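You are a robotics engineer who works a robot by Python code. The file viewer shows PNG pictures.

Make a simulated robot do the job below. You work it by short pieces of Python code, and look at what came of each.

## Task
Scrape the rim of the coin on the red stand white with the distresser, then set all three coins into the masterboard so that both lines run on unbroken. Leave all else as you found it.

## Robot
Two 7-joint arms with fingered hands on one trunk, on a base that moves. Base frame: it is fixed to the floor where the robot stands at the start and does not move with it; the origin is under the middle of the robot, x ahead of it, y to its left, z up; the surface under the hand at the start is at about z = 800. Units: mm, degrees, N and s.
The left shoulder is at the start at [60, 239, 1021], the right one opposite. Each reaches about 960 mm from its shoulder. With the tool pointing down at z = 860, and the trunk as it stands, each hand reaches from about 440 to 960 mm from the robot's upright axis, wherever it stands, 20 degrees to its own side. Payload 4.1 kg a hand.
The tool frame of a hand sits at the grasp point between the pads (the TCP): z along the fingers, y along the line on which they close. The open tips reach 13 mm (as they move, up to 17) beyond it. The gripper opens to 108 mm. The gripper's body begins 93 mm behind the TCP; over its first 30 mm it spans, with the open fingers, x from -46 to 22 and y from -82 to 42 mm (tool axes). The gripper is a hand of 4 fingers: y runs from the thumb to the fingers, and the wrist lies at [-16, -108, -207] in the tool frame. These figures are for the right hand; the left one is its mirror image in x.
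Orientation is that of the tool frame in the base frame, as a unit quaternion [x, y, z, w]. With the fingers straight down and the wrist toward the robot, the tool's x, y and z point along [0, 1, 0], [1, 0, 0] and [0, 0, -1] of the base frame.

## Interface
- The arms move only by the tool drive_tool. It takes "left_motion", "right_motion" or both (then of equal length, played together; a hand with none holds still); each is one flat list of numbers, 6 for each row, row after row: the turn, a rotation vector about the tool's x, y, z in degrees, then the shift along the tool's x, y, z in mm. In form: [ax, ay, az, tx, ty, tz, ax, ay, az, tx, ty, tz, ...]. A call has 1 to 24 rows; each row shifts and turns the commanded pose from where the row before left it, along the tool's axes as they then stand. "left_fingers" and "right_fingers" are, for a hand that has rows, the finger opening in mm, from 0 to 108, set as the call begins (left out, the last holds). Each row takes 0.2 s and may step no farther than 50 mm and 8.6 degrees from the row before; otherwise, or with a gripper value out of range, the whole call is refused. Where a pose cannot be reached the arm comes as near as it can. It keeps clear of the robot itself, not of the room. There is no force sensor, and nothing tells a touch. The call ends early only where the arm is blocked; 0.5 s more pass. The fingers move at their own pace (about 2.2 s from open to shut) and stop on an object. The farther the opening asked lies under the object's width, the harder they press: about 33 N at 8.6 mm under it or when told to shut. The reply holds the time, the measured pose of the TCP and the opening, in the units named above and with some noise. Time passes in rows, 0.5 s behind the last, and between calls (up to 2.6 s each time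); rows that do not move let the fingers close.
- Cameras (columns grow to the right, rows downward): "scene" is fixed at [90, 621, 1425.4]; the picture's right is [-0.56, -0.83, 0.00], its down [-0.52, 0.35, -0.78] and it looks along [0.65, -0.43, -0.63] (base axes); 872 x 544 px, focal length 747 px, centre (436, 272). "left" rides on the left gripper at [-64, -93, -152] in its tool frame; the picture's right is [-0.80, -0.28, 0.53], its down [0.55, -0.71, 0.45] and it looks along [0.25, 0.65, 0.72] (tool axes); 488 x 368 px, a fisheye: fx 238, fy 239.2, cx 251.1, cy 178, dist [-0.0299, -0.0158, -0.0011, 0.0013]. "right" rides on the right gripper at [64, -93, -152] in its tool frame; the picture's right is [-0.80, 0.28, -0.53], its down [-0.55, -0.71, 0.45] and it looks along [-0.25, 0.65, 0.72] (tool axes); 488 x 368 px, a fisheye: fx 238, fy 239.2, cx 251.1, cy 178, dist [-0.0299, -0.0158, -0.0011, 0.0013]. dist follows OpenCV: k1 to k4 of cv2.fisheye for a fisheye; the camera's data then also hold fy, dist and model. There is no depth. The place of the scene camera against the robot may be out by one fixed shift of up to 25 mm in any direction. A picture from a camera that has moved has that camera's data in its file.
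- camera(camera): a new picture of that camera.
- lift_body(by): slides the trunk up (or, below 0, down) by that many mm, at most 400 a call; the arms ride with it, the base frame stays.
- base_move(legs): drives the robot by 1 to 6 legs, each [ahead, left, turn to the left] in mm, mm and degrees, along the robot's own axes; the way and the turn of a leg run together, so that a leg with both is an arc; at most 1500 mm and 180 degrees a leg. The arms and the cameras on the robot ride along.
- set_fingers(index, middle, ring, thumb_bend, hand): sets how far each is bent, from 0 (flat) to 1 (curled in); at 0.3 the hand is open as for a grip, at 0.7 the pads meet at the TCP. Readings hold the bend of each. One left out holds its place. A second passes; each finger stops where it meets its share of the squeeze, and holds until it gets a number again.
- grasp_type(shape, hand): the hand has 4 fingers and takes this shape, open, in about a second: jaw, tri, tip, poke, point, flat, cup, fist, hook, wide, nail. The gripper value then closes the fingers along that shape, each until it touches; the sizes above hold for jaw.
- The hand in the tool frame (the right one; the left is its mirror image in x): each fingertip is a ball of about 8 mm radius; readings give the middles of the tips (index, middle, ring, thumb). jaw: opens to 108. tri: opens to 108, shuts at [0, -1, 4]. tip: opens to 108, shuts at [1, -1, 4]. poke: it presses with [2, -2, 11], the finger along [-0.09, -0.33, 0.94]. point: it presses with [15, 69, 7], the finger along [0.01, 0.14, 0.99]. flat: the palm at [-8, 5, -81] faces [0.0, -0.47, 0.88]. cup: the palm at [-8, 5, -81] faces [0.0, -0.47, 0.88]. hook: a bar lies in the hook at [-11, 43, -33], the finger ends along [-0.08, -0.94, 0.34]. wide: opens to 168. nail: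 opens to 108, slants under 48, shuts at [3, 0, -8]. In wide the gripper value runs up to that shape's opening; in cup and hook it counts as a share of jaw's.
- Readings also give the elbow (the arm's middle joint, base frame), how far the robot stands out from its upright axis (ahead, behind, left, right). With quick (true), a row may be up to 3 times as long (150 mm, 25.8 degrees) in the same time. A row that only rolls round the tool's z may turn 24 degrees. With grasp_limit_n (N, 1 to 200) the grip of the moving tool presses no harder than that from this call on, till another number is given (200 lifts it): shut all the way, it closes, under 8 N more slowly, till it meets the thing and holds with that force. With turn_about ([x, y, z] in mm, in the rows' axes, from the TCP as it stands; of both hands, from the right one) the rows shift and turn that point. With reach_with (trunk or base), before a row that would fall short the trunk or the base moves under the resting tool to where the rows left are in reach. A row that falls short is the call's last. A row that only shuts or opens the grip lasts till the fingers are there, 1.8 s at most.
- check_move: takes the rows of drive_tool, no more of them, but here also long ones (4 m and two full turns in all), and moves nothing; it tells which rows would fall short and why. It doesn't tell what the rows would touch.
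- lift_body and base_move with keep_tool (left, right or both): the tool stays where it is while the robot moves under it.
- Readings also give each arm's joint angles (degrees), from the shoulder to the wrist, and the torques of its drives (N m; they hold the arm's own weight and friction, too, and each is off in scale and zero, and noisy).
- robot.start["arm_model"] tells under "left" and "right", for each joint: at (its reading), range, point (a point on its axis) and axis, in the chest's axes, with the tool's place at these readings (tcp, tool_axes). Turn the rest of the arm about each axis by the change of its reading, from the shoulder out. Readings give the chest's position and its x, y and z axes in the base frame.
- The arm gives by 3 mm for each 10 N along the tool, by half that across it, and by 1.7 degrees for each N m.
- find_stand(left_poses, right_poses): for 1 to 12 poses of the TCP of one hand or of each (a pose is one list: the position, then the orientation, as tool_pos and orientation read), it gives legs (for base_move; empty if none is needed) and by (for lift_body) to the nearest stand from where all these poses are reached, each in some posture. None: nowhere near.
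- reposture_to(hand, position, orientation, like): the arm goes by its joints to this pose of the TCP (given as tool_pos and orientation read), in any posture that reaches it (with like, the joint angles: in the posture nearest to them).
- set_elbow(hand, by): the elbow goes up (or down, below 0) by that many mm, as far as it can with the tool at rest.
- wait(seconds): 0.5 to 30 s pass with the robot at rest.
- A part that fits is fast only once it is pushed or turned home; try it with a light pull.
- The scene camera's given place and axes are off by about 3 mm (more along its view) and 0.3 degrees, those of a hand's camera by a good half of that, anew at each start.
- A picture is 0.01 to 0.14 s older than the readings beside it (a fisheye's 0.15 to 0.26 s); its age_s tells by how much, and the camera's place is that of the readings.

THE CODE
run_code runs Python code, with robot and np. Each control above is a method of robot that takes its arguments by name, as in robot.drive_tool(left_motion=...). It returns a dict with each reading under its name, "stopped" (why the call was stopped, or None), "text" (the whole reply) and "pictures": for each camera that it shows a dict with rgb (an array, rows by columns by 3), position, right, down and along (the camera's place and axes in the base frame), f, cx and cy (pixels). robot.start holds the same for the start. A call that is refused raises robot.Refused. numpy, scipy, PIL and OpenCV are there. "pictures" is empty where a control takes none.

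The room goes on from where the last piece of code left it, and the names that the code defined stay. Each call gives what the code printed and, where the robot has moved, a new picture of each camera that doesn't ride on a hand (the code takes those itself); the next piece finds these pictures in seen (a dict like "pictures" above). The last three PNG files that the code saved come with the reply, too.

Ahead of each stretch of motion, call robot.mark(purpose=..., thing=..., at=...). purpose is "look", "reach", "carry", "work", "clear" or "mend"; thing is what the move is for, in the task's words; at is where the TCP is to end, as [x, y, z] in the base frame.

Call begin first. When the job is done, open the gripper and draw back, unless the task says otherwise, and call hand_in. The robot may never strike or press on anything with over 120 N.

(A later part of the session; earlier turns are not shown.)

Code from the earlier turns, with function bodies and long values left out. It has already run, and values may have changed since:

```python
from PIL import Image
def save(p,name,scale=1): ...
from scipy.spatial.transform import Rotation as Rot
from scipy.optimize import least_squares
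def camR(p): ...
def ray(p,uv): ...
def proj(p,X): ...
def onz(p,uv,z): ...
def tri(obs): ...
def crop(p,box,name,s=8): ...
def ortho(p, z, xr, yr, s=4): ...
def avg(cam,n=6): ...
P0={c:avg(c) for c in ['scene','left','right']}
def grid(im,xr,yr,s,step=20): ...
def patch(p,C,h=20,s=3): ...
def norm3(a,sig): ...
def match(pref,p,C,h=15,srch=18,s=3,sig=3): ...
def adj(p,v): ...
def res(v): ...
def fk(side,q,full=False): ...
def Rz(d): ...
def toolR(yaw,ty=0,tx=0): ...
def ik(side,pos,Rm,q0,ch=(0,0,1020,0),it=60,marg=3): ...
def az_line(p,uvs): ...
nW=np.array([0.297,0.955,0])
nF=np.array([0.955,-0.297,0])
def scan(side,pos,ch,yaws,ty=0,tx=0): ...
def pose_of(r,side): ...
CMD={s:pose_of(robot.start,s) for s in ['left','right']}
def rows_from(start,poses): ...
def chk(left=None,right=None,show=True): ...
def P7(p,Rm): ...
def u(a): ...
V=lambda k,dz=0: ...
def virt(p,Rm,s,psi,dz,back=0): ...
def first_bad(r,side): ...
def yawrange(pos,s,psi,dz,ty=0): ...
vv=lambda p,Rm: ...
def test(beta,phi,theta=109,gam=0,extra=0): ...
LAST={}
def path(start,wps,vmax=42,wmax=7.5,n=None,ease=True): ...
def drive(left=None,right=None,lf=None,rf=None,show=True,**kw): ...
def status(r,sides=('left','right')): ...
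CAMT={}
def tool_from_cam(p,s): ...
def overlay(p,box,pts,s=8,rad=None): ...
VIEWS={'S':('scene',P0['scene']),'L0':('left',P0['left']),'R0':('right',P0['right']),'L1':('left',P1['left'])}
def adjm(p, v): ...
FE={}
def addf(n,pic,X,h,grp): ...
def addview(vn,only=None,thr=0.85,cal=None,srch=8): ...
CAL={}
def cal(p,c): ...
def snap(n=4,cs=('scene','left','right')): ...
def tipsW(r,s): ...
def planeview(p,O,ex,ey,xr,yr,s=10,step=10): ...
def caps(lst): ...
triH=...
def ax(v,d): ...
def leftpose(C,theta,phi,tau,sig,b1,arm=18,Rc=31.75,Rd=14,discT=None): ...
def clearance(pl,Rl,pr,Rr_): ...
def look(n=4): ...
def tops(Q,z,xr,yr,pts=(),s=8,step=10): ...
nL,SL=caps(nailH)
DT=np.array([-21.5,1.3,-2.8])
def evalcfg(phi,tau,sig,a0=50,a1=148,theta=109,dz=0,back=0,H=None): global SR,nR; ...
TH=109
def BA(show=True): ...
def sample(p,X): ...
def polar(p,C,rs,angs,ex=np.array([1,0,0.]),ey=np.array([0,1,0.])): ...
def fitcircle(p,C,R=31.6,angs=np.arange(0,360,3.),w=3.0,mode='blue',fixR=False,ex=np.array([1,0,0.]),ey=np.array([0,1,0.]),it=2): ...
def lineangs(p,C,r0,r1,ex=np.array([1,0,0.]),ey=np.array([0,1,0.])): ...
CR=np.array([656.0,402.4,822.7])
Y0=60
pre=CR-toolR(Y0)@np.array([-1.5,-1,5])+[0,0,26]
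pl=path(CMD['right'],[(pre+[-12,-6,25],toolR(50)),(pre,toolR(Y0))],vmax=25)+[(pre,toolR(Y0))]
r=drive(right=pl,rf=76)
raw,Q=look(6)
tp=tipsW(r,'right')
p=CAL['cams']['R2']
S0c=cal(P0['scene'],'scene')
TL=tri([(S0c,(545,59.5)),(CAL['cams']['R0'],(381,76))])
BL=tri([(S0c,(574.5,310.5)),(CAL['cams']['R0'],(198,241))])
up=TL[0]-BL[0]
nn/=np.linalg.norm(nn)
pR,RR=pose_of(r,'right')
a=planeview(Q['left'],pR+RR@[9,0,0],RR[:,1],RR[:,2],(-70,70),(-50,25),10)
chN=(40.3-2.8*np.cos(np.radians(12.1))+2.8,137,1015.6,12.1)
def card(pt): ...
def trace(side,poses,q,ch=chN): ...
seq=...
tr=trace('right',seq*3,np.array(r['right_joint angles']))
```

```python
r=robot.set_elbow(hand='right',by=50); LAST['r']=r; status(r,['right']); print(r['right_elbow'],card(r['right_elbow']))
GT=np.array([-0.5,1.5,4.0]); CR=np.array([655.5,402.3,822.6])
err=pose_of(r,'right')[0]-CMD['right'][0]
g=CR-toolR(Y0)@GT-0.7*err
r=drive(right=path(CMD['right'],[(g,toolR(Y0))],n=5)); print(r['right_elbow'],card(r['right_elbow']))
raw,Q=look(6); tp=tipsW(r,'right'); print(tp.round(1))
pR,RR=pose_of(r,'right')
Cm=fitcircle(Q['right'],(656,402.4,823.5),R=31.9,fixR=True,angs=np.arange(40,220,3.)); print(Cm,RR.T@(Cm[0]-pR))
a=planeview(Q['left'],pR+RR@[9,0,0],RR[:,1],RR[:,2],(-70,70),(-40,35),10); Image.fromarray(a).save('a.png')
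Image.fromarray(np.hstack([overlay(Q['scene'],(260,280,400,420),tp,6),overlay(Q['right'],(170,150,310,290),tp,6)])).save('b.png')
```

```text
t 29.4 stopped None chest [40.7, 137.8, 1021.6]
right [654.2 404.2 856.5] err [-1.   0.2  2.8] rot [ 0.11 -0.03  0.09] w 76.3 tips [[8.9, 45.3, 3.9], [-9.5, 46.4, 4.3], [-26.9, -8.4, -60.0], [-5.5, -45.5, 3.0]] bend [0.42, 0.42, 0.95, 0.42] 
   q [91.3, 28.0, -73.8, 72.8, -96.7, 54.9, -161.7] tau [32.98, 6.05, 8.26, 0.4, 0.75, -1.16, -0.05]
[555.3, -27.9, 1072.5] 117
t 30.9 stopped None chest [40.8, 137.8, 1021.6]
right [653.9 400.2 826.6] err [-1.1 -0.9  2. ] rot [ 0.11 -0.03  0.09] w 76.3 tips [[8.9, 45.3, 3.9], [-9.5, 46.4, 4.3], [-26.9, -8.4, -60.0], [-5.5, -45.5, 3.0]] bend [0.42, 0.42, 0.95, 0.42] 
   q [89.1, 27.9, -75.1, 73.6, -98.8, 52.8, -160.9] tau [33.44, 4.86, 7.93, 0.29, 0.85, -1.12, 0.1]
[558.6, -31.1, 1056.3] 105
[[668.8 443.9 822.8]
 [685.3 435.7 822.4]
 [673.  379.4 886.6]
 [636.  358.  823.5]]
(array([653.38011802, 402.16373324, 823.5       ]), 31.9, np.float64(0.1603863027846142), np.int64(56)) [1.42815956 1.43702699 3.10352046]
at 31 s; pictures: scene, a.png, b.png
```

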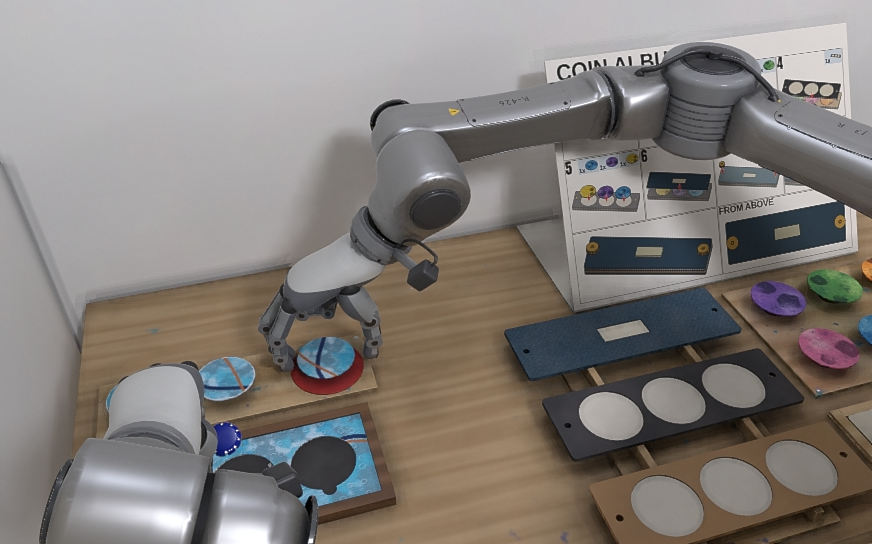

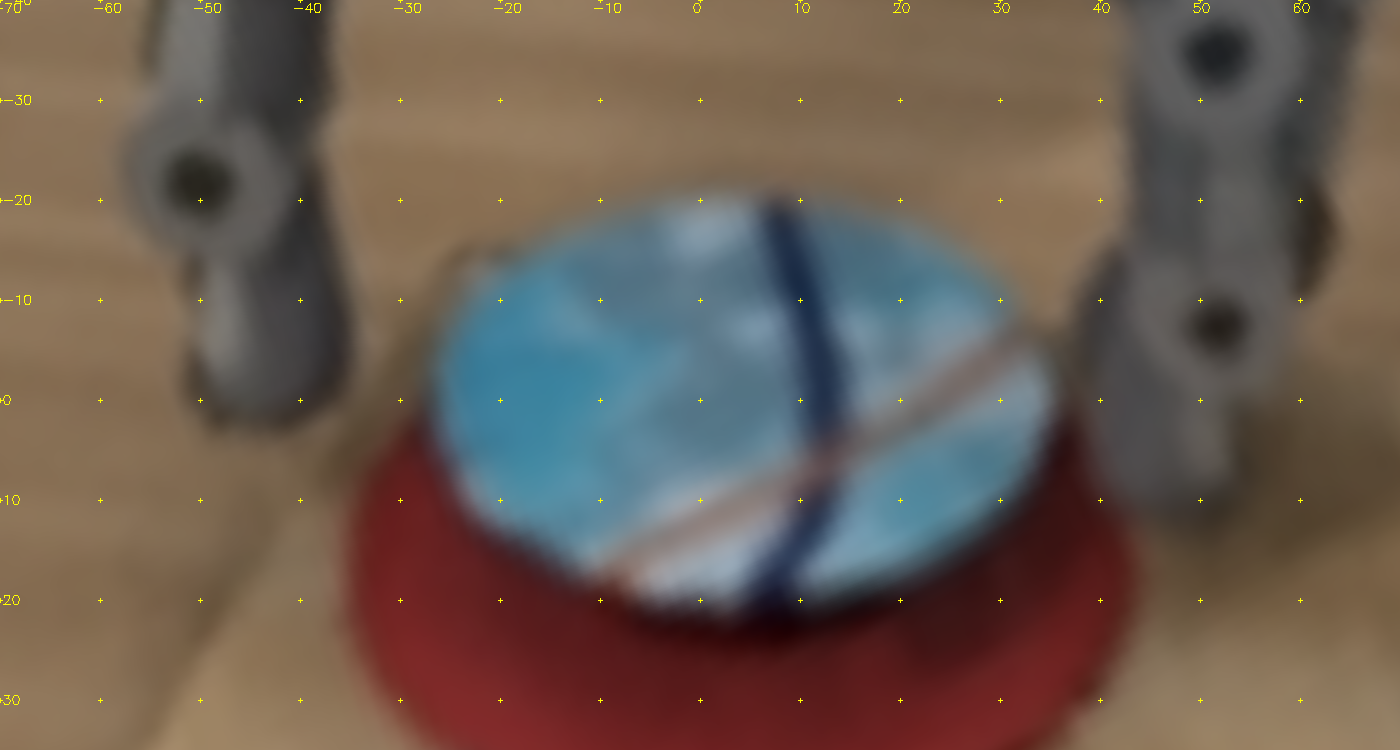

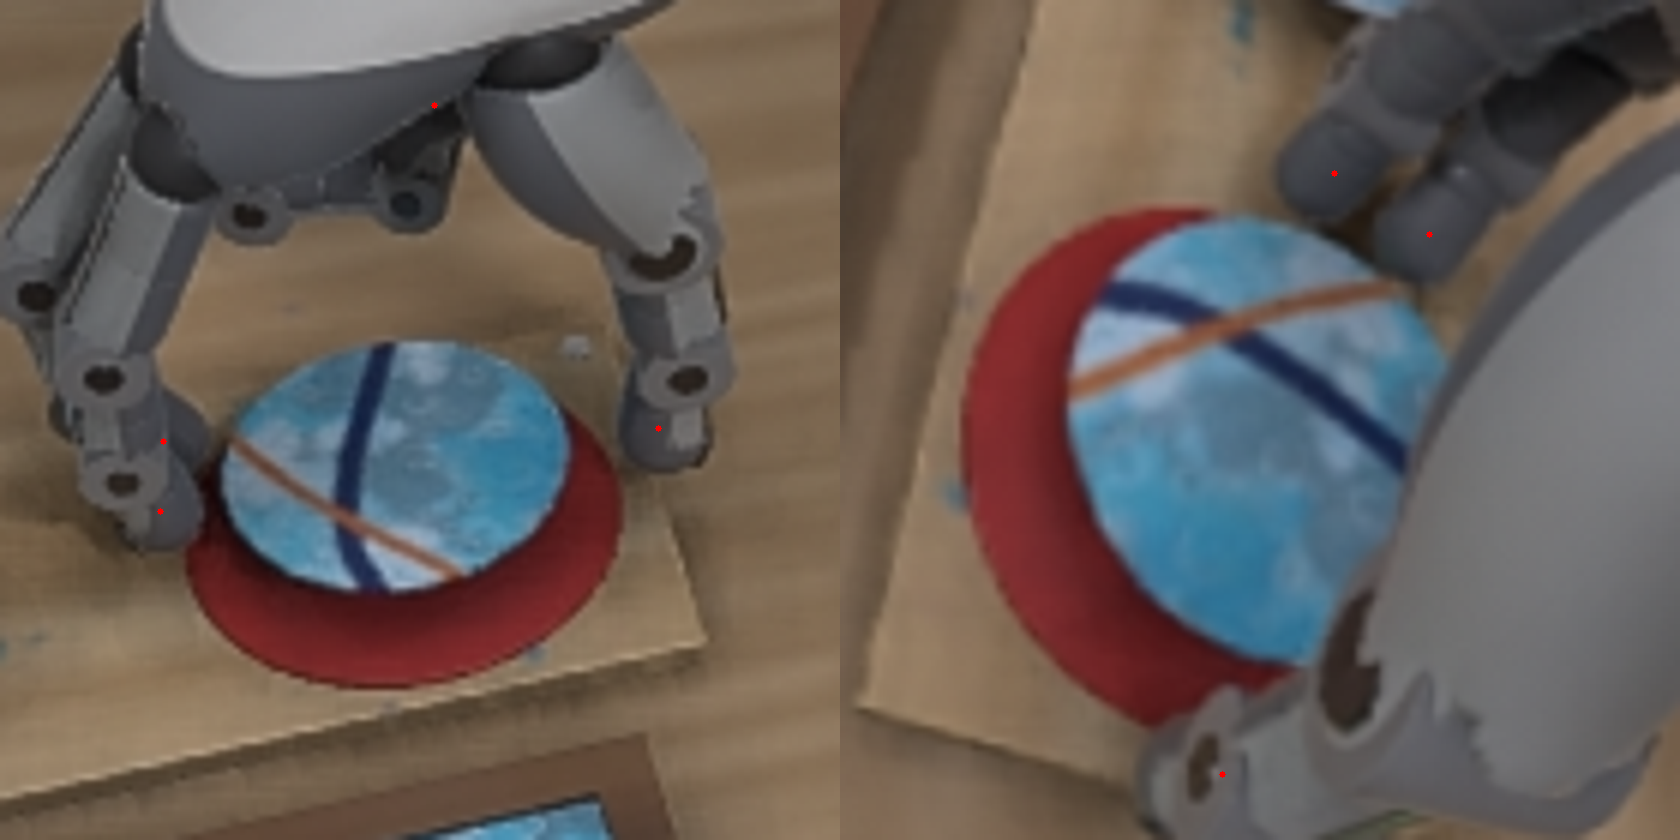

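```python
STATIC=[n for n in FE if FE[n]['grp'] in ('board','plank','alb','table')]
def locate(rawp,side,names=None,thr=0.93,show=True):
    p=cal(rawp,side); X=[];U=[];used=[]
    for n in (names or STATIC):
        if n not in CAL['X']: continue
        f=FE[n]; Xn=CAL['X'][n]; uv=proj(p,Xn)[0]
        if not(10<uv[0]<478 and 10<uv[1]<358) or np.hypot(uv[0]-251,uv[1]-178)>232: continue
        ref=cal(f['pic'],'scene'); Xr=onz(ref,f['obs']['S'],Xn[2])[0]
        uu,sc=match(ref,p,Xr,f['h'],srch=6,sig=2.5)
        if sc>thr: X.append(Xn);U.append(uu);used.append(n)
    if len(X)<3:
        if show: print('few features',used)
        return p
    X=np.array(X);U=np.array(U)
    fn=lambda v:np.r_[(proj(adjm(p,v),X)-U).ravel()/0.25,v[:3]/1.2,v[3:]/0.25]
    s=least_squares(fn,np.zeros(6),loss='soft_l1',f_scale=2); q=adjm(p,s.x)
    if show: print(side,'n',len(X),'rms',np.sqrt(np.mean((proj(q,X)-U)**2)).round(2),'corr',s.x.round(2))
    return q
def tool_of(pcal,side):
    # tool pose from a calibrated camera pose
    m=CAL[side]; Cm=camR(pcal)@Rot.from_rotvec(np.radians(m[3:])).as_matrix().T; pos=pcal['position']-Cm@m[:3]
    Rm=Cm@CAMT[side][1].T; U,_,Vt=np.linalg.svd(Rm); Rm=U@Vt
    return pos-Rm@CAMT[side][0],Rm
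q=locate(raw['right'],'right',names=STATIC+['coinL','redcoin','redx']); pT,RT=tool_of(q,'right'); print(pT.round(1),pR,tool_of(Q['right'],'right')[0].round(1))
Cm=fitcircle(q,(656,402.4,823.5),R=31.9,fixR=True,angs=np.arange(40,220,3.)); print(Cm,RT.T@(Cm[0]-pT))
print(fitcircle(q,(656,402.4,823.5),angs=np.r_[np.arange(30,225,3.)]))
```

```text
right n 12 rms 0.19 corr [ 1.79  0.07 -0.31 -0.1   0.08 -0.1 ]
[654.5 399.3 827.4] [653.9 400.2 826.6] [652.8 400.2 826.2]
(array([655.60180584, 401.94651459, 823.5       ]), 31.9, np.float64(0.18217873258692485), np.int64(56)) [0.32324882 2.82043765 3.90217313]
(array([655.71424565, 401.80918734, 823.5       ]), np.float64(32.0673420609977), np.float64(0.15002159086472489), np.int64(62))
at 31 s; pictures: none, as the robot has not moved
```

```python
g=CMD['right'][0]+toolR(Y0)@np.array([0.8,1.3,0.6])
r=drive(right=[(g,toolR(Y0))]*5,rf=50,grasp_limit_n=15)
status(r,['left'])
raw,Q=look(6); tp=tipsW(r,'right'); pR,RR=pose_of(r,'right')
a=planeview(Q['left'],pR+RR@[9,0,0],RR[:,1],RR[:,2],(-70,70),(-40,35),10); Image.fromarray(a).save('a.png')
Image.fromarray(np.hstack([overlay(Q['scene'],(260,280,400,420),tp,6),overlay(Q['right'],(170,150,310,290),tp,6)])).save('b.png')
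q=locate(raw['right'],'right',names=STATIC+['coinL']); pT,RT=tool_of(q,'right'); print(pT.round(1))
Cm=fitcircle(q,(656,402.4,823.5),R=31.9,fixR=True,angs=np.arange(85,215,3.)); print(Cm,RT.T@(Cm[0]-pT),lineangs(q,Cm[0],27.5,29.5))
```

```text
t 32.4 stopped None chest [40.7, 137.9, 1021.6]
right [654.2 401.9 826.9] err [-0.8 -0.7  2.9] rot [ 0.11 -0.03  0.09] w 54.9 tips [[9.9, 36.0, 5.2], [-10.3, 36.3, 4.2], [-26.6, -7.4, -67.4], [-3.7, -36.9, 2.6]] bend [0.49, 0.49, 0.99, 0.5] 
   q [89.1, 27.6, -75.0, 73.4, -98.8, 52.8, -160.9] tau [32.9, 6.1, 7.62, -0.13, 0.85, -1.12, 0.04]
t 32.4 stopped None chest [40.7, 137.9, 1021.6]
left [553.9 569.8 890. ] err [ 0.   0.3 -0.2] rot [0. 0. 0.] w 7.0 tips [[-2.1, 11.3, -8.4], [9.4, -3.7, -62.6], [27.4, -5.2, -70.7], [-2.0, -10.4, -8.7]] bend [0.73, 1.0, 1.0, 0.29] 
   q [20.9, 70.1, -7.9, 130.7, 63.3, -58.2, 26.5] tau [14.28, 15.36, 11.09, 0.82, -1.05, 0.86, 0.18]
right n 10 rms 0.14 corr [ 1.07  0.66 -1.03 -0.16  0.02 -0.16]
[654.3 401.1 827.1]
(array([654.27298258, 401.01563863, 823.5       ]), 31.9, np.float64(0.1459024610773927), np.int64(42)) [ 0.00413412 -0.1264377   3.55536386] {'navy': [-82.5, 51.9, 139.5], 'orange': [51.5, 166.6]}
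at 32 s; pictures: scene, a.png, b.png
```

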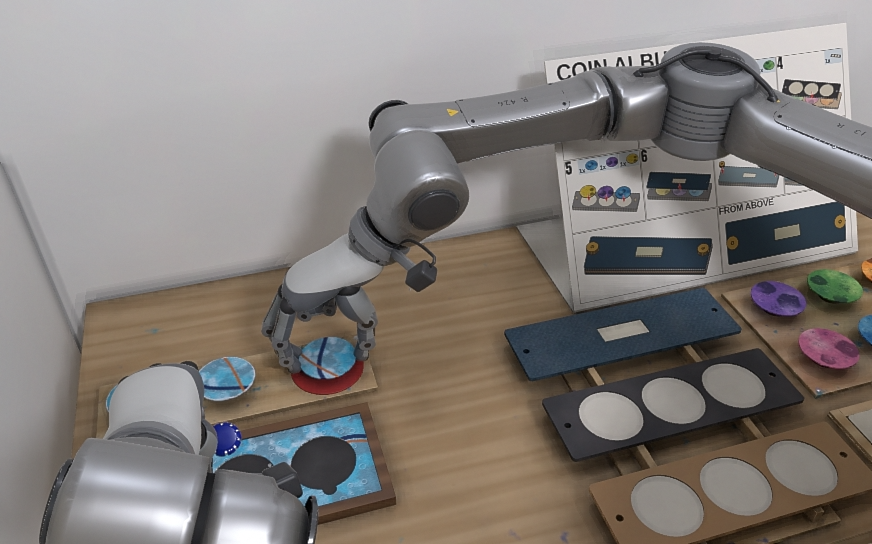

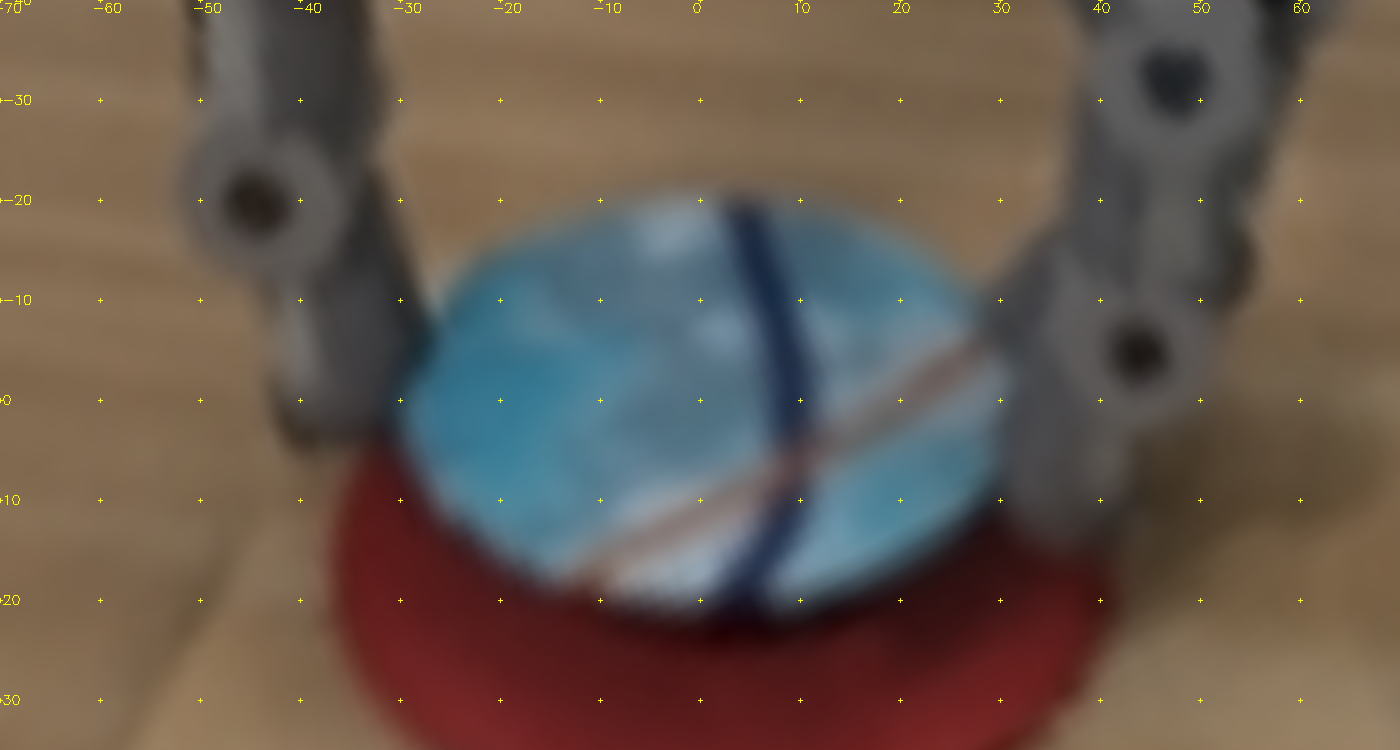

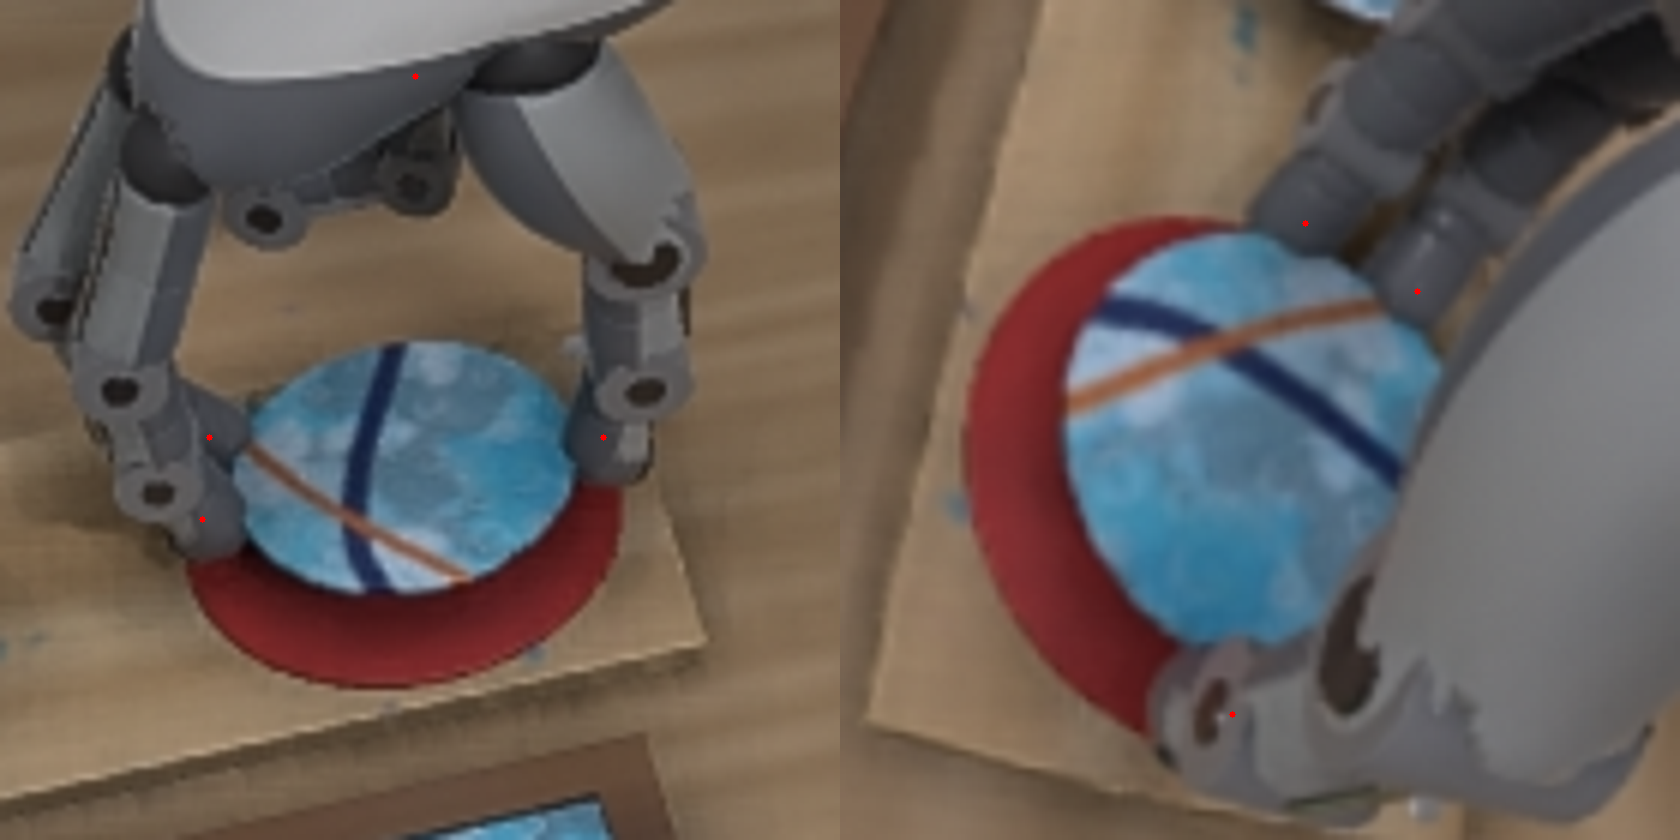

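```python
CT=np.array([0,-0.1,4.4])   # coin mid-plane centre in the right tool frame
eR=pT-CMD['right'][0]; print('right offset',eR.round(1))
CS=np.array([654.5,401.3,848.])
plS,RlS=leftpose(CS+6*u(TH),TH,14,30,18,0,discT=DT)
pl=path(CMD['left'],[(plS+[-12,32,16],RlS),(plS,RlS)],vmax=22,wmax=6)
gR=CS-toolR(Y0)@CT-eR
pr=path(CMD['right'],[(gR,toolR(Y0))],n=5)
nR,SR=caps(triH)
def env(pl_,Rl_,S=SL):
    A=pl_+S[:,:3]@Rl_.T
    dM=np.hypot(np.maximum(np.hypot(A[:,0]-688,A[:,1]-507.4)-32,0),A[:,2]-823)-S[:,3]
    return round(dM.min(),1),round((A[:,2]-S[:,3]).min(),1)
print([(env(*p_),round(clearance(*p_,*pr[min(i,4)])[0])) for i,p_ in enumerate(pl)])
tr=trace('left',pl,np.array(r['left_joint angles']),(40.7,137.9,1021.6,12.1)); print(tr[-1][0].round(),tr[-1][2].round())
chk(left=pl,right=pr+[pr[-1]]*(len(pl)-5))
```

```text
right offset [-0.6 -1.5  3. ]
[((np.float64(114.9), np.float64(881.4)), 128), ((np.float64(102.3), np.float64(875.2)), 115), ((np.float64(85.4), np.float64(866.7)), 96), ((np.float64(69.1), np.float64(857.9)), 79), ((np.float64(54.9), np.float64(848.9)), 63), ((np.float64(43.1), np.float64(839.8)), 49), ((np.float64(33.9), np.float64(831.5)), 33), ((np.float64(29.8), np.float64(825.1)), 20), ((np.float64(29.2), np.float64(822.0)), 14)]
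[ 23.  36. -26. 128.   5. -68.  53.] [[  72.  312. 1022.]
 [  65.  385. 1024.]
 [  94.  458.  941.]
 [ 192.  620.  748.]
 [ 281.  568.  787.]
 [ 429.  483.  946.]
 [ 481.  486.  928.]]
every row is in reach
left fingertips at the last pose, as now bent (base frame): [[642.0, 471.0, 850.0], [598.0, 485.0, 885.0], [590.0, 503.0, 887.0], [624.0, 468.0, 839.0]]
right fingertips at the last pose, as now bent (base frame): [[663.0, 437.0, 846.0], [681.0, 428.0, 847.0], [674.0, 382.0, 918.0], [639.0, 368.0, 848.0]]
at 32 s; pictures: scene
```

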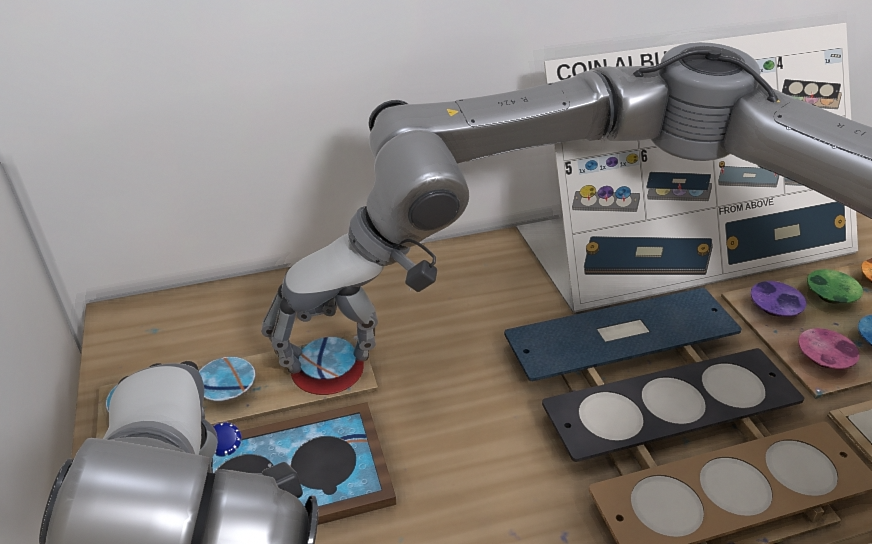

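```python
robot.mark(purpose='carry',thing='distresser',at=[float(x) for x in plS.round()])
r=robot.set_elbow(hand='left',by=90); LAST['r']=r; status(r); print(r['left_elbow'],np.array(r['left_elbow'])@nW)
tr=trace('left',pl,np.array(r['left_joint angles']),(*r['chest position'],12.1)); print(tr[-1][0].round(),tr[-1][2].round())
r=drive(left=pl,right=pr); print(r['left_elbow'],r['right_elbow'])
raw,Q=look(6)
save(Q['left'],'a.png',2.5); save(Q['right'],'b.png',2.5)
```

```text
t 33.5 stopped None chest [39.9, 138.2, 1010.4]
left [553.9 570.  890.2] err [0.  0.5 0. ] rot [-0.03  0.01  0.16] w 7.0 tips [[-2.1, 11.3, -8.4], [9.4, -3.7, -62.6], [27.4, -5.2, -70.7], [-2.0, -10.4, -8.7]] bend [0.73, 1.0, 1.0, 0.29] 
   q [26.2, 84.5, -21.0, 130.9, 63.8, -43.6, 34.6] tau [13.57, 15.41, 11.73, -0.36, -1.04, 0.89, 0.07]
right [654.1 401.5 827.1] err [-0.9 -1.1  3.1] rot [ 0.11 -0.03  0.09] w 41.8 tips [[9.0, 24.4, 3.4], [-9.9, 26.2, 3.4], [-27.3, -4.0, -70.6], [-0.9, -21.8, 1.5]] bend [0.58, 0.58, 1.0, 0.57] 
   q [90.8, 28.2, -76.3, 73.4, -96.8, 52.5, -161.0] tau [33.22, 5.67, 7.52, -0.61, 0.56, -2.0, 0.07]
[80.7, 766.5, 992.3] 755.9753999999999
[ 28.  46. -33. 128.   5. -67.  65.] [[  71.  312. 1011.]
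 [  66.  385. 1014.]
 [  95.  472.  945.]
 [ 194.  666.  785.]
 [ 282.  604.  811.]
 [ 429.  483.  946.]
 [ 481.  486.  928.]]
t 36.1 stopped None chest [40.4, 137.8, 1018.5]
left [636.8 470.6 836.6] err [ 0.9  0.5 -0.1] rot [0.08 0.2  0.01] w 6.9 tips [[-2.1, 11.3, -8.4], [9.4, -3.7, -62.6], [27.4, -5.2, -70.7], [-2.0, -10.4, -8.7]] bend [0.73, 1.0, 1.0, 0.29] 
   q [26.9, 44.8, -32.3, 128.1, 4.0, -66.8, 64.0] tau [16.63, 9.77, 9.73, 4.22, -1.27, 0.46, 0.11]
right [654.  401.6 850.6] err [-1.2 -1.3  1.2] rot [ 0.11 -0.03  0.09] w 50.5 tips [[10.2, 32.3, 3.9], [-8.5, 32.9, 4.3], [-26.6, -7.1, -61.2], [-3.0, -34.0, 3.5]] bend [0.51, 0.51, 0.95, 0.52] 
   q [91.9, 28.5, -75.6, 73.1, -95.8, 53.6, -161.4] tau [33.4, 5.72, 7.44, -0.53, 0.9, -1.13, -0.04]
[193.3, 661.2, 782.8] [551.9, -28.7, 1071.6]
at 36 s; pictures: scene, a.png, b.png
```

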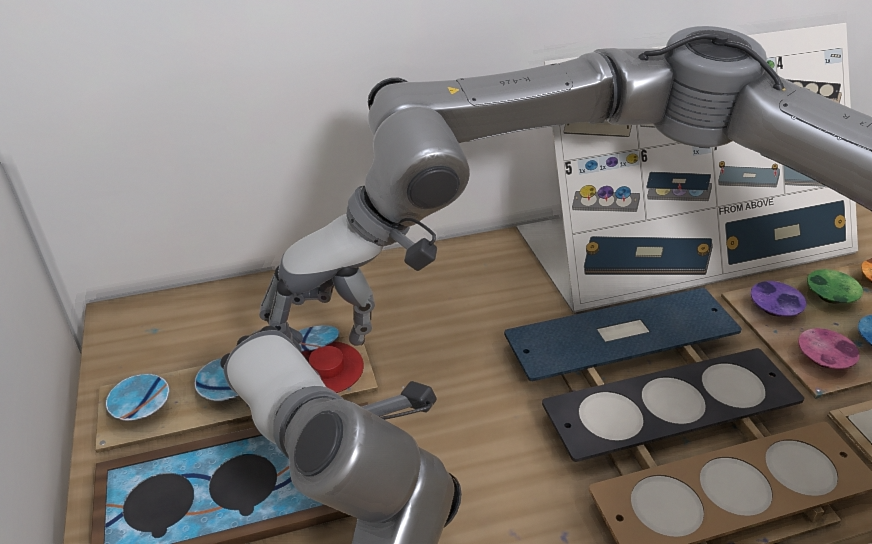

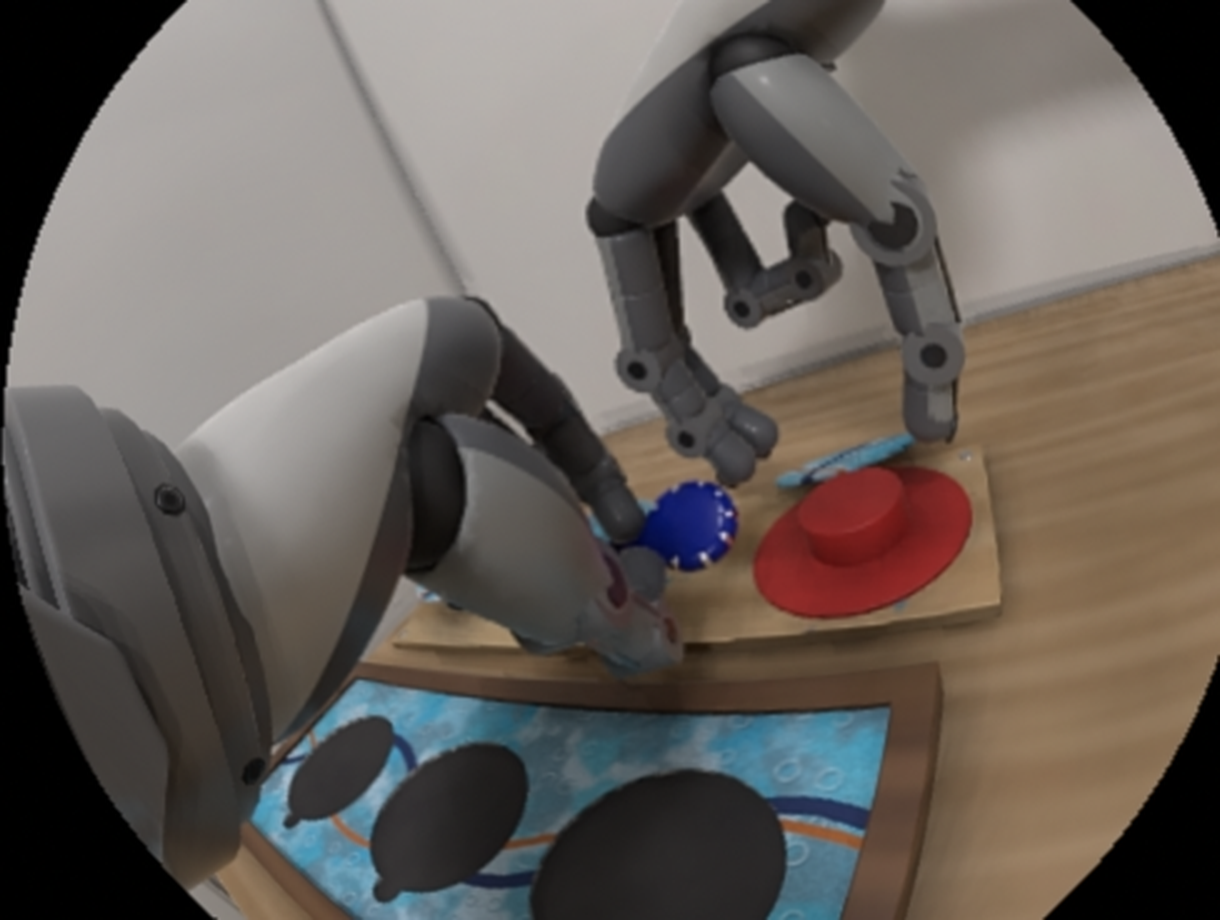

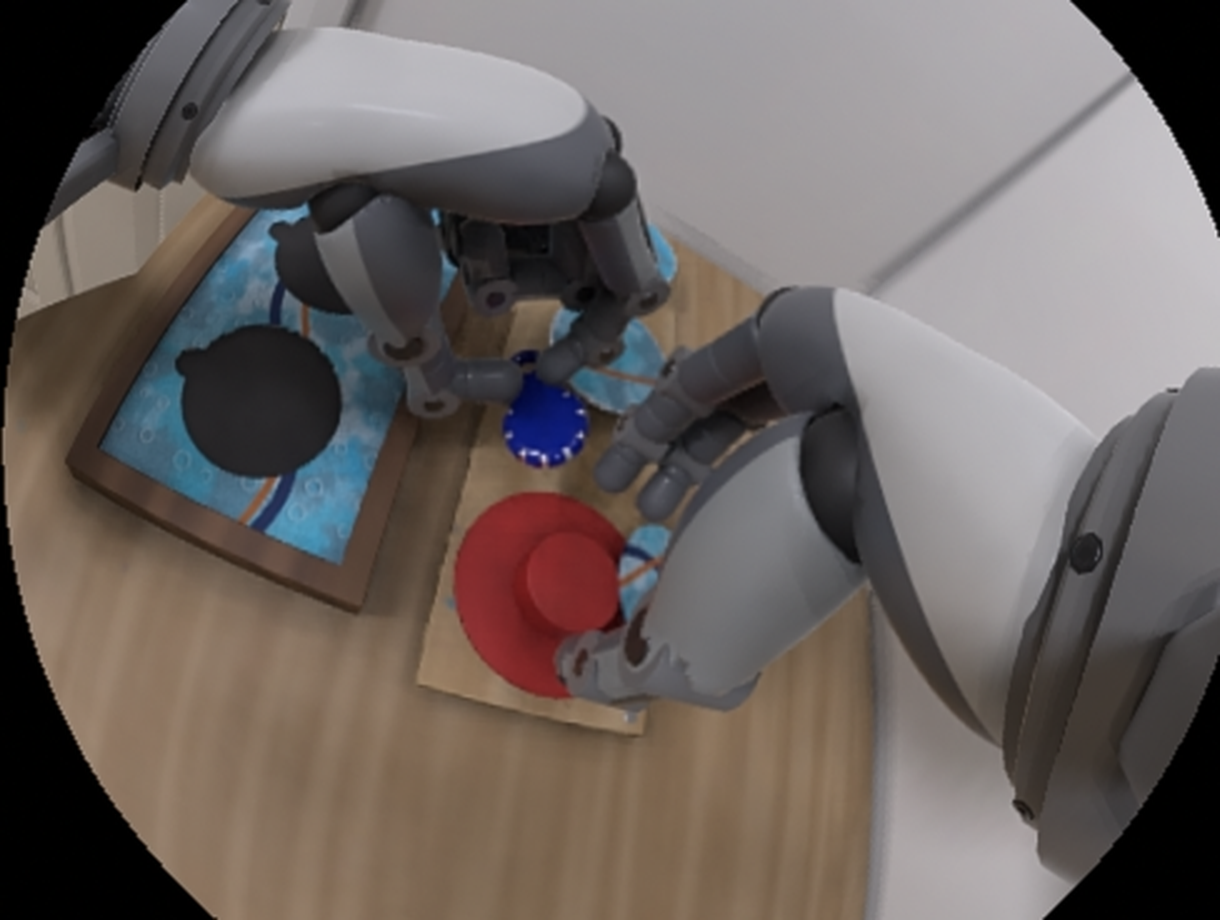

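```python
raw,Q=look(10)
crop(raw['scene'],(280,305,380,405),'a.png',10); crop(raw['left'],(290,150,410,260),'b.png',9); crop(raw['right'],(170,180,290,300),'c.png',8)
qL=locate(raw['left'],'left'); qR=locate(raw['right'],'right')
```

```text
left n 7 rms 0.17 corr [ 0.15 -0.65 -0.39 -0.14 -0.11  0.03]
right n 7 rms 0.26 corr [ 0.25  0.69 -0.42  0.09 -0.   -0.09]
at 36 s; pictures: a.png, b.png, c.png
```

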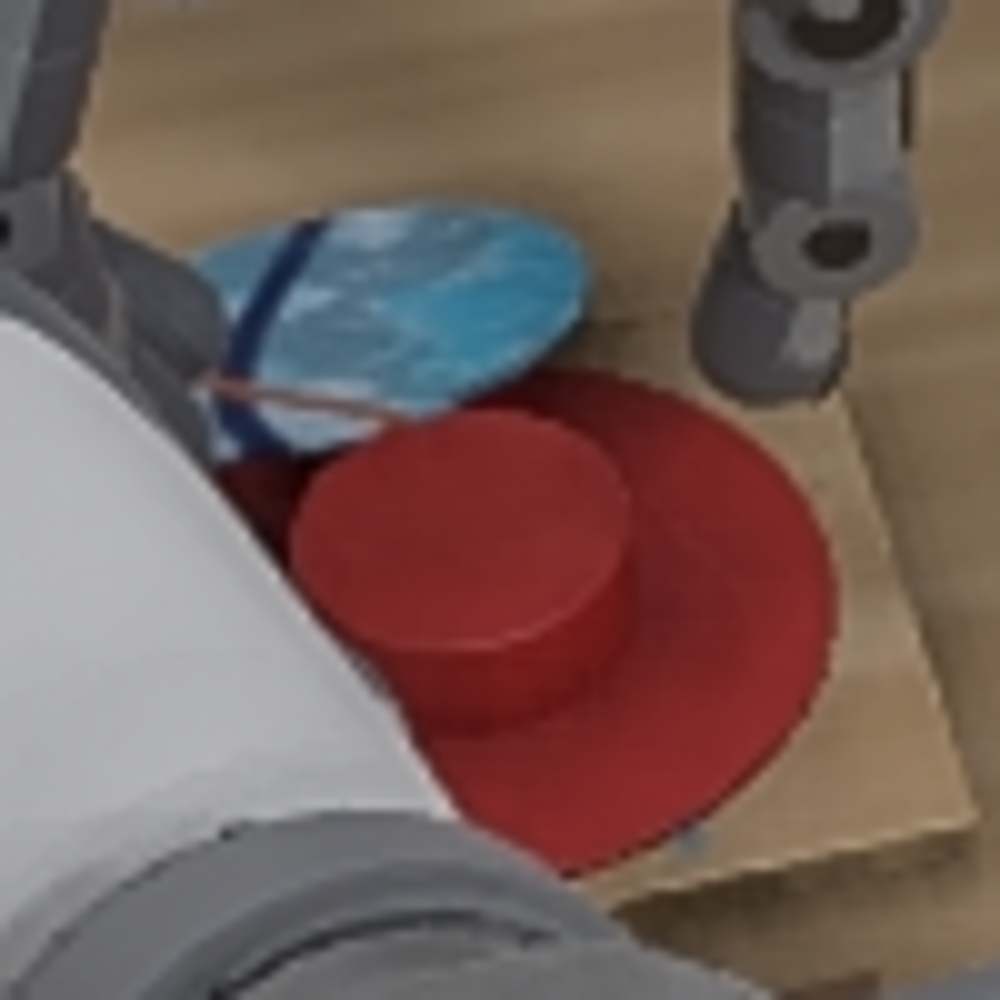

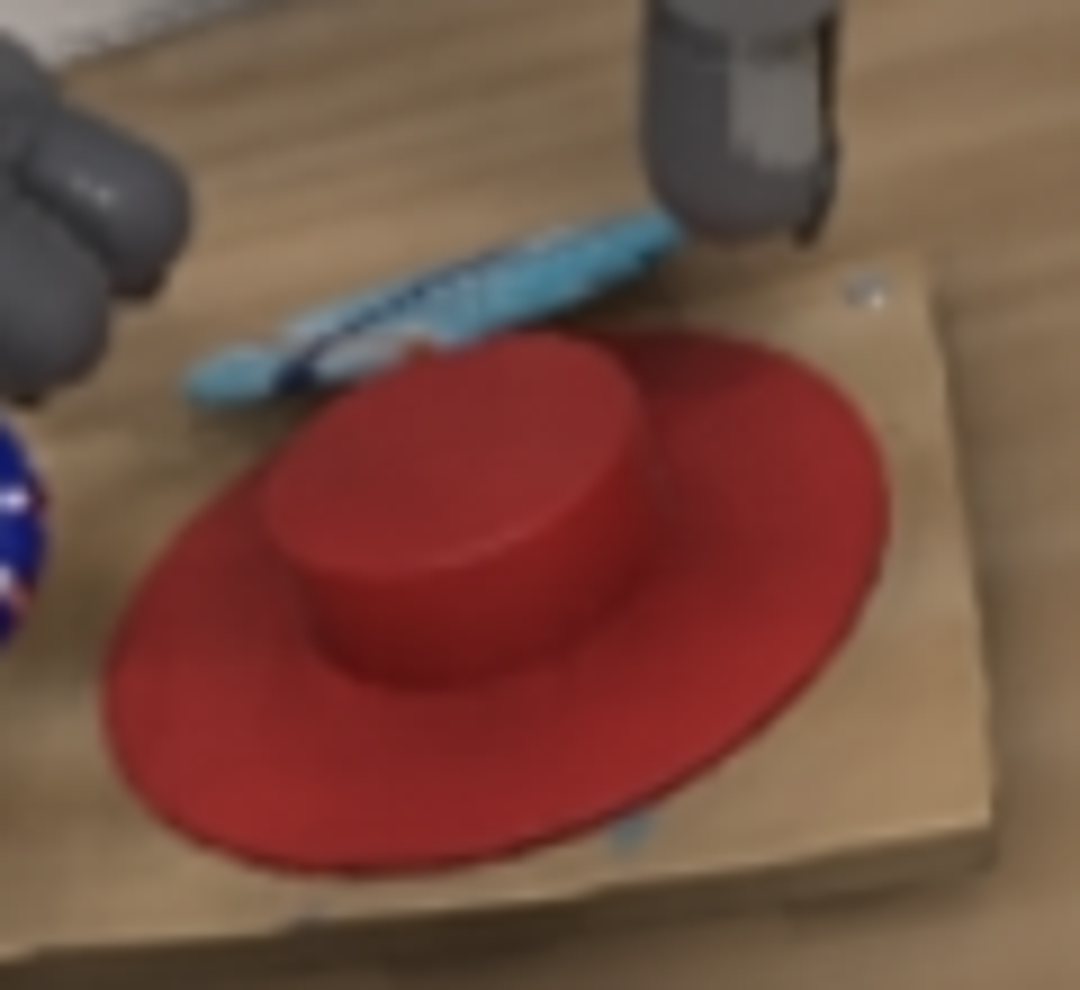

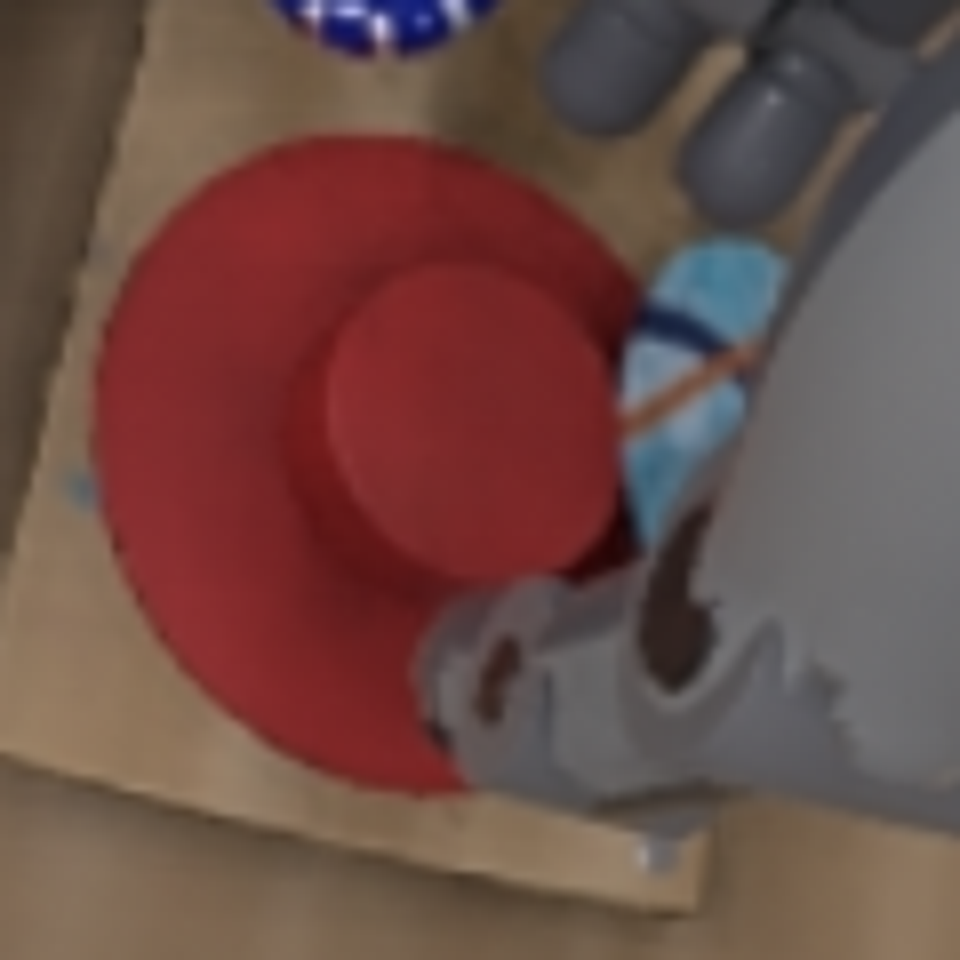

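```python
Sx=Q['scene']; S0c=cal(P0['scene'],'scene')
C0=fitcircle(S0c,(656,402.4,823.5))[0]
Image.fromarray(np.hstack([planeview(p,C0,np.array([1,0,0.]),np.array([0,-1,0.]),(-36,36),(-36,36),9) for p in (S0c,CAL['cams']['R2'])])).save('a.png')
TEX=planeview(S0c,C0,np.array([1,0,0.]),np.array([0,1,0.]),(-36,36),(-36,36),4,0)
def px(c,uv):
    o,s={'S':((280,305),10),'L':((290,150),9),'R':((170,180),8)}[c]; return np.array(uv)/s+o-0.5
cams={'S':Sx,'L':qL,'R':qR}
edge={'S':[(200,258),(260,230),(380,205),(470,203),(540,220),(585,262),(585,305),(545,350),(490,390),(330,445),(230,460)],'L':[(185,385),(680,235),(650,210),(560,228),(440,270),(300,320),(230,403),(600,285),(520,320)],'R':[(730,238),(680,255),(640,305),(622,370),(628,480),(645,540),(785,262)]}
pts=[((31.8*np.cos(np.radians(-22)),31.8*np.sin(np.radians(-22))),{'S':(318,218)}),((31.8*np.cos(np.radians(145)),31.8*np.sin(np.radians(145))),{'S':(272,452),'R':(636,318),'L':(288,388)}),((31.8*np.cos(np.radians(172)),31.8*np.sin(np.radians(172))),{'S':(408,420),'R':(620,433),'L':(425,349)})]
def coinres(v):
    Rm=Rot.from_rotvec(v[3:]).as_matrix(); C=v[:3]; r=[]
    A=np.radians(np.arange(0,360,0.5)); ring=C+31.8*(np.cos(A)[:,None]*Rm[:,0]+np.sin(A)[:,None]*Rm[:,1])
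    for c,l in edge.items():
        pr_=proj(cams[c],ring)
        for e in l: r.append(np.linalg.norm(pr_-px(c,e),axis=1).min())
    for (a,b),o in pts:
        for c,e in o.items(): r+=list(proj(cams[c],C+a*Rm[:,0]+b*Rm[:,1])[0]-px(c,e))
    return np.array(r)
s=least_squares(coinres,[703,400,812,0,0.3,-0.1],loss='soft_l1'); print(s.x.round(3),np.abs(s.fun).mean())
Cf=s.x[:3]; Rf=Rot.from_rotvec(s.x[3:]).as_matrix(); nf=Rf[:,2]; print('tilt',np.degrees(np.arccos(nf[2])),'down azimuth',np.degrees(np.arctan2(nf[1],nf[0])),'z range',Cf[2]+31.8*np.hypot(*nf[:2])*np.array([-1,1]))
# stand
def fitred(p,z,C,R):
    q=dict(p); im=p['rgb'].astype(float); return q
Image.fromarray(np.hstack([grid(ortho(p,822,(620,750),(350,460),6),(620,750),(350,460),6,10) for p in (Sx,qR)])).save('b.png')
print('plank far edge',onz(S0c,[(302,347),(360.5,334.2),(105,386)],806)@nF, Cf@nF, C0@nF)
```

```text
[702.342 397.722 812.849   0.04    0.336   0.015] 0.29393098915647276
tilt 19.394712772802986 down azimuth -6.279060581229708 z range [802.28921134 823.40912349]
plank far edge [547.04911761 548.85163589 547.78588195] 552.6136168900383 506.5734874191256
at 36 s; pictures: a.png, b.png
```

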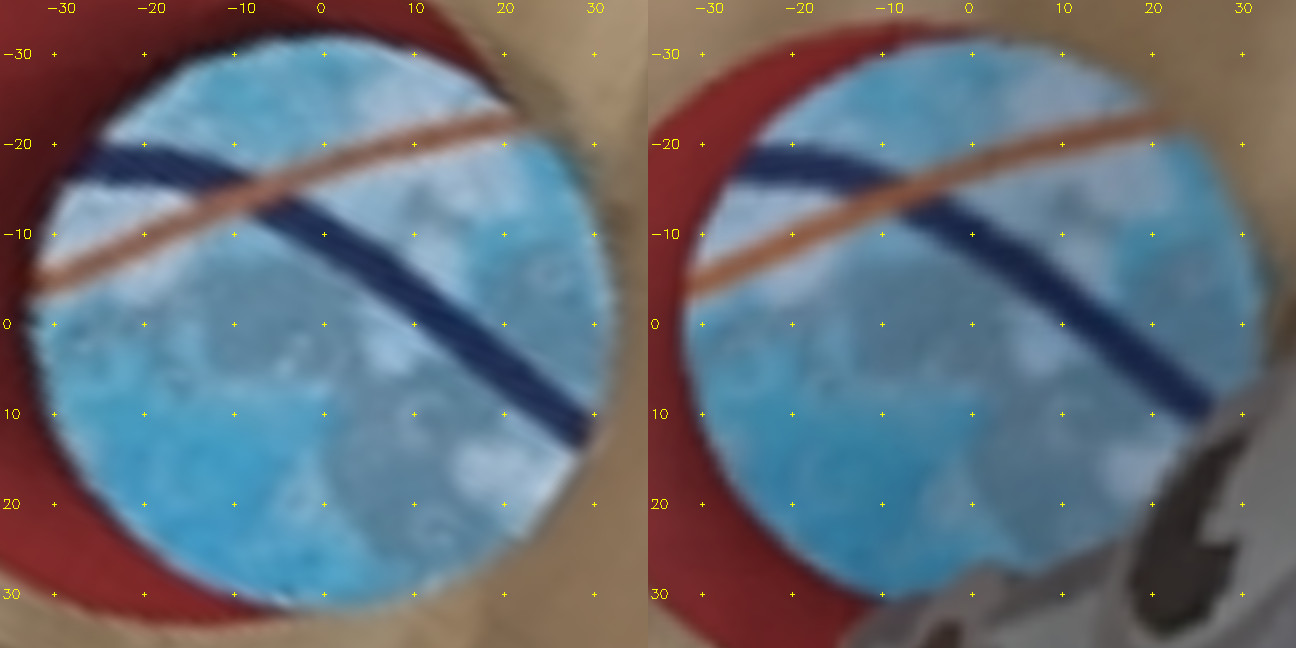

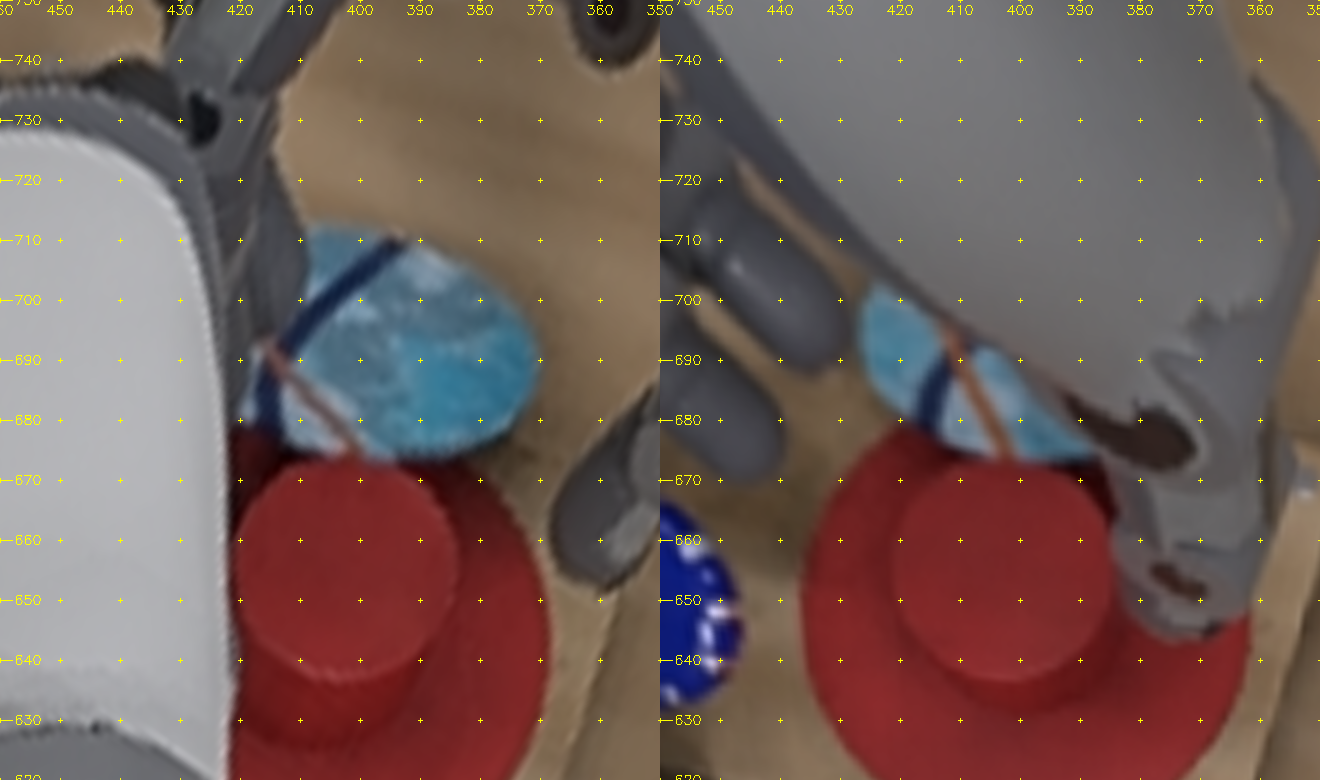

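```python
Cmid=Cf-1.0*nf
for ty in (-10,0,10,18):
    ps=[(Cmid+[0,0,35],toolR(58,ty))]+[(Cmid+[0,0,3],toolR(y,ty,4)) for y in range(58,90,2)]
    b,t=first_bad(chk(right=ps,show=False),'right'); print(ty,None if b is None else 58+2*(b-3),t)
tr=trace('right',[(CMD['right'][0]*(1-s_)+s_*(Cmid+[0,0,3]),toolR(60+4*s_)) for s_ in np.linspace(0,1,8)],np.array(r['right_joint angles']),(*r['chest position'],12.1)); print(tr[-1][0].round(),tr[-1][2][3:].round(),[card(x) for x in tr[-1][2][3:]],(tr[-1][2][3:]@nW).round())
```

```text
-10 66 row 7: joint 7 at its end (1 is at the shoulder); short by 
0 None 
10 54 row 1: joint 7 at its end (1 is at the shoulder); short by 
18 54 row 1: joint 7 at its end (1 is at the shoulder); short by 
[  92.   27.  -84.   66.  -90.   45. -169.] [[ 556.  -22. 1067.]
 [ 625.   64. 1058.]
 [ 648.  293. 1019.]
 [ 666.  322.  976.]] [115, 76, 96, 67] [144. 246. 472. 506.]
at 36 s; pictures: scene
```

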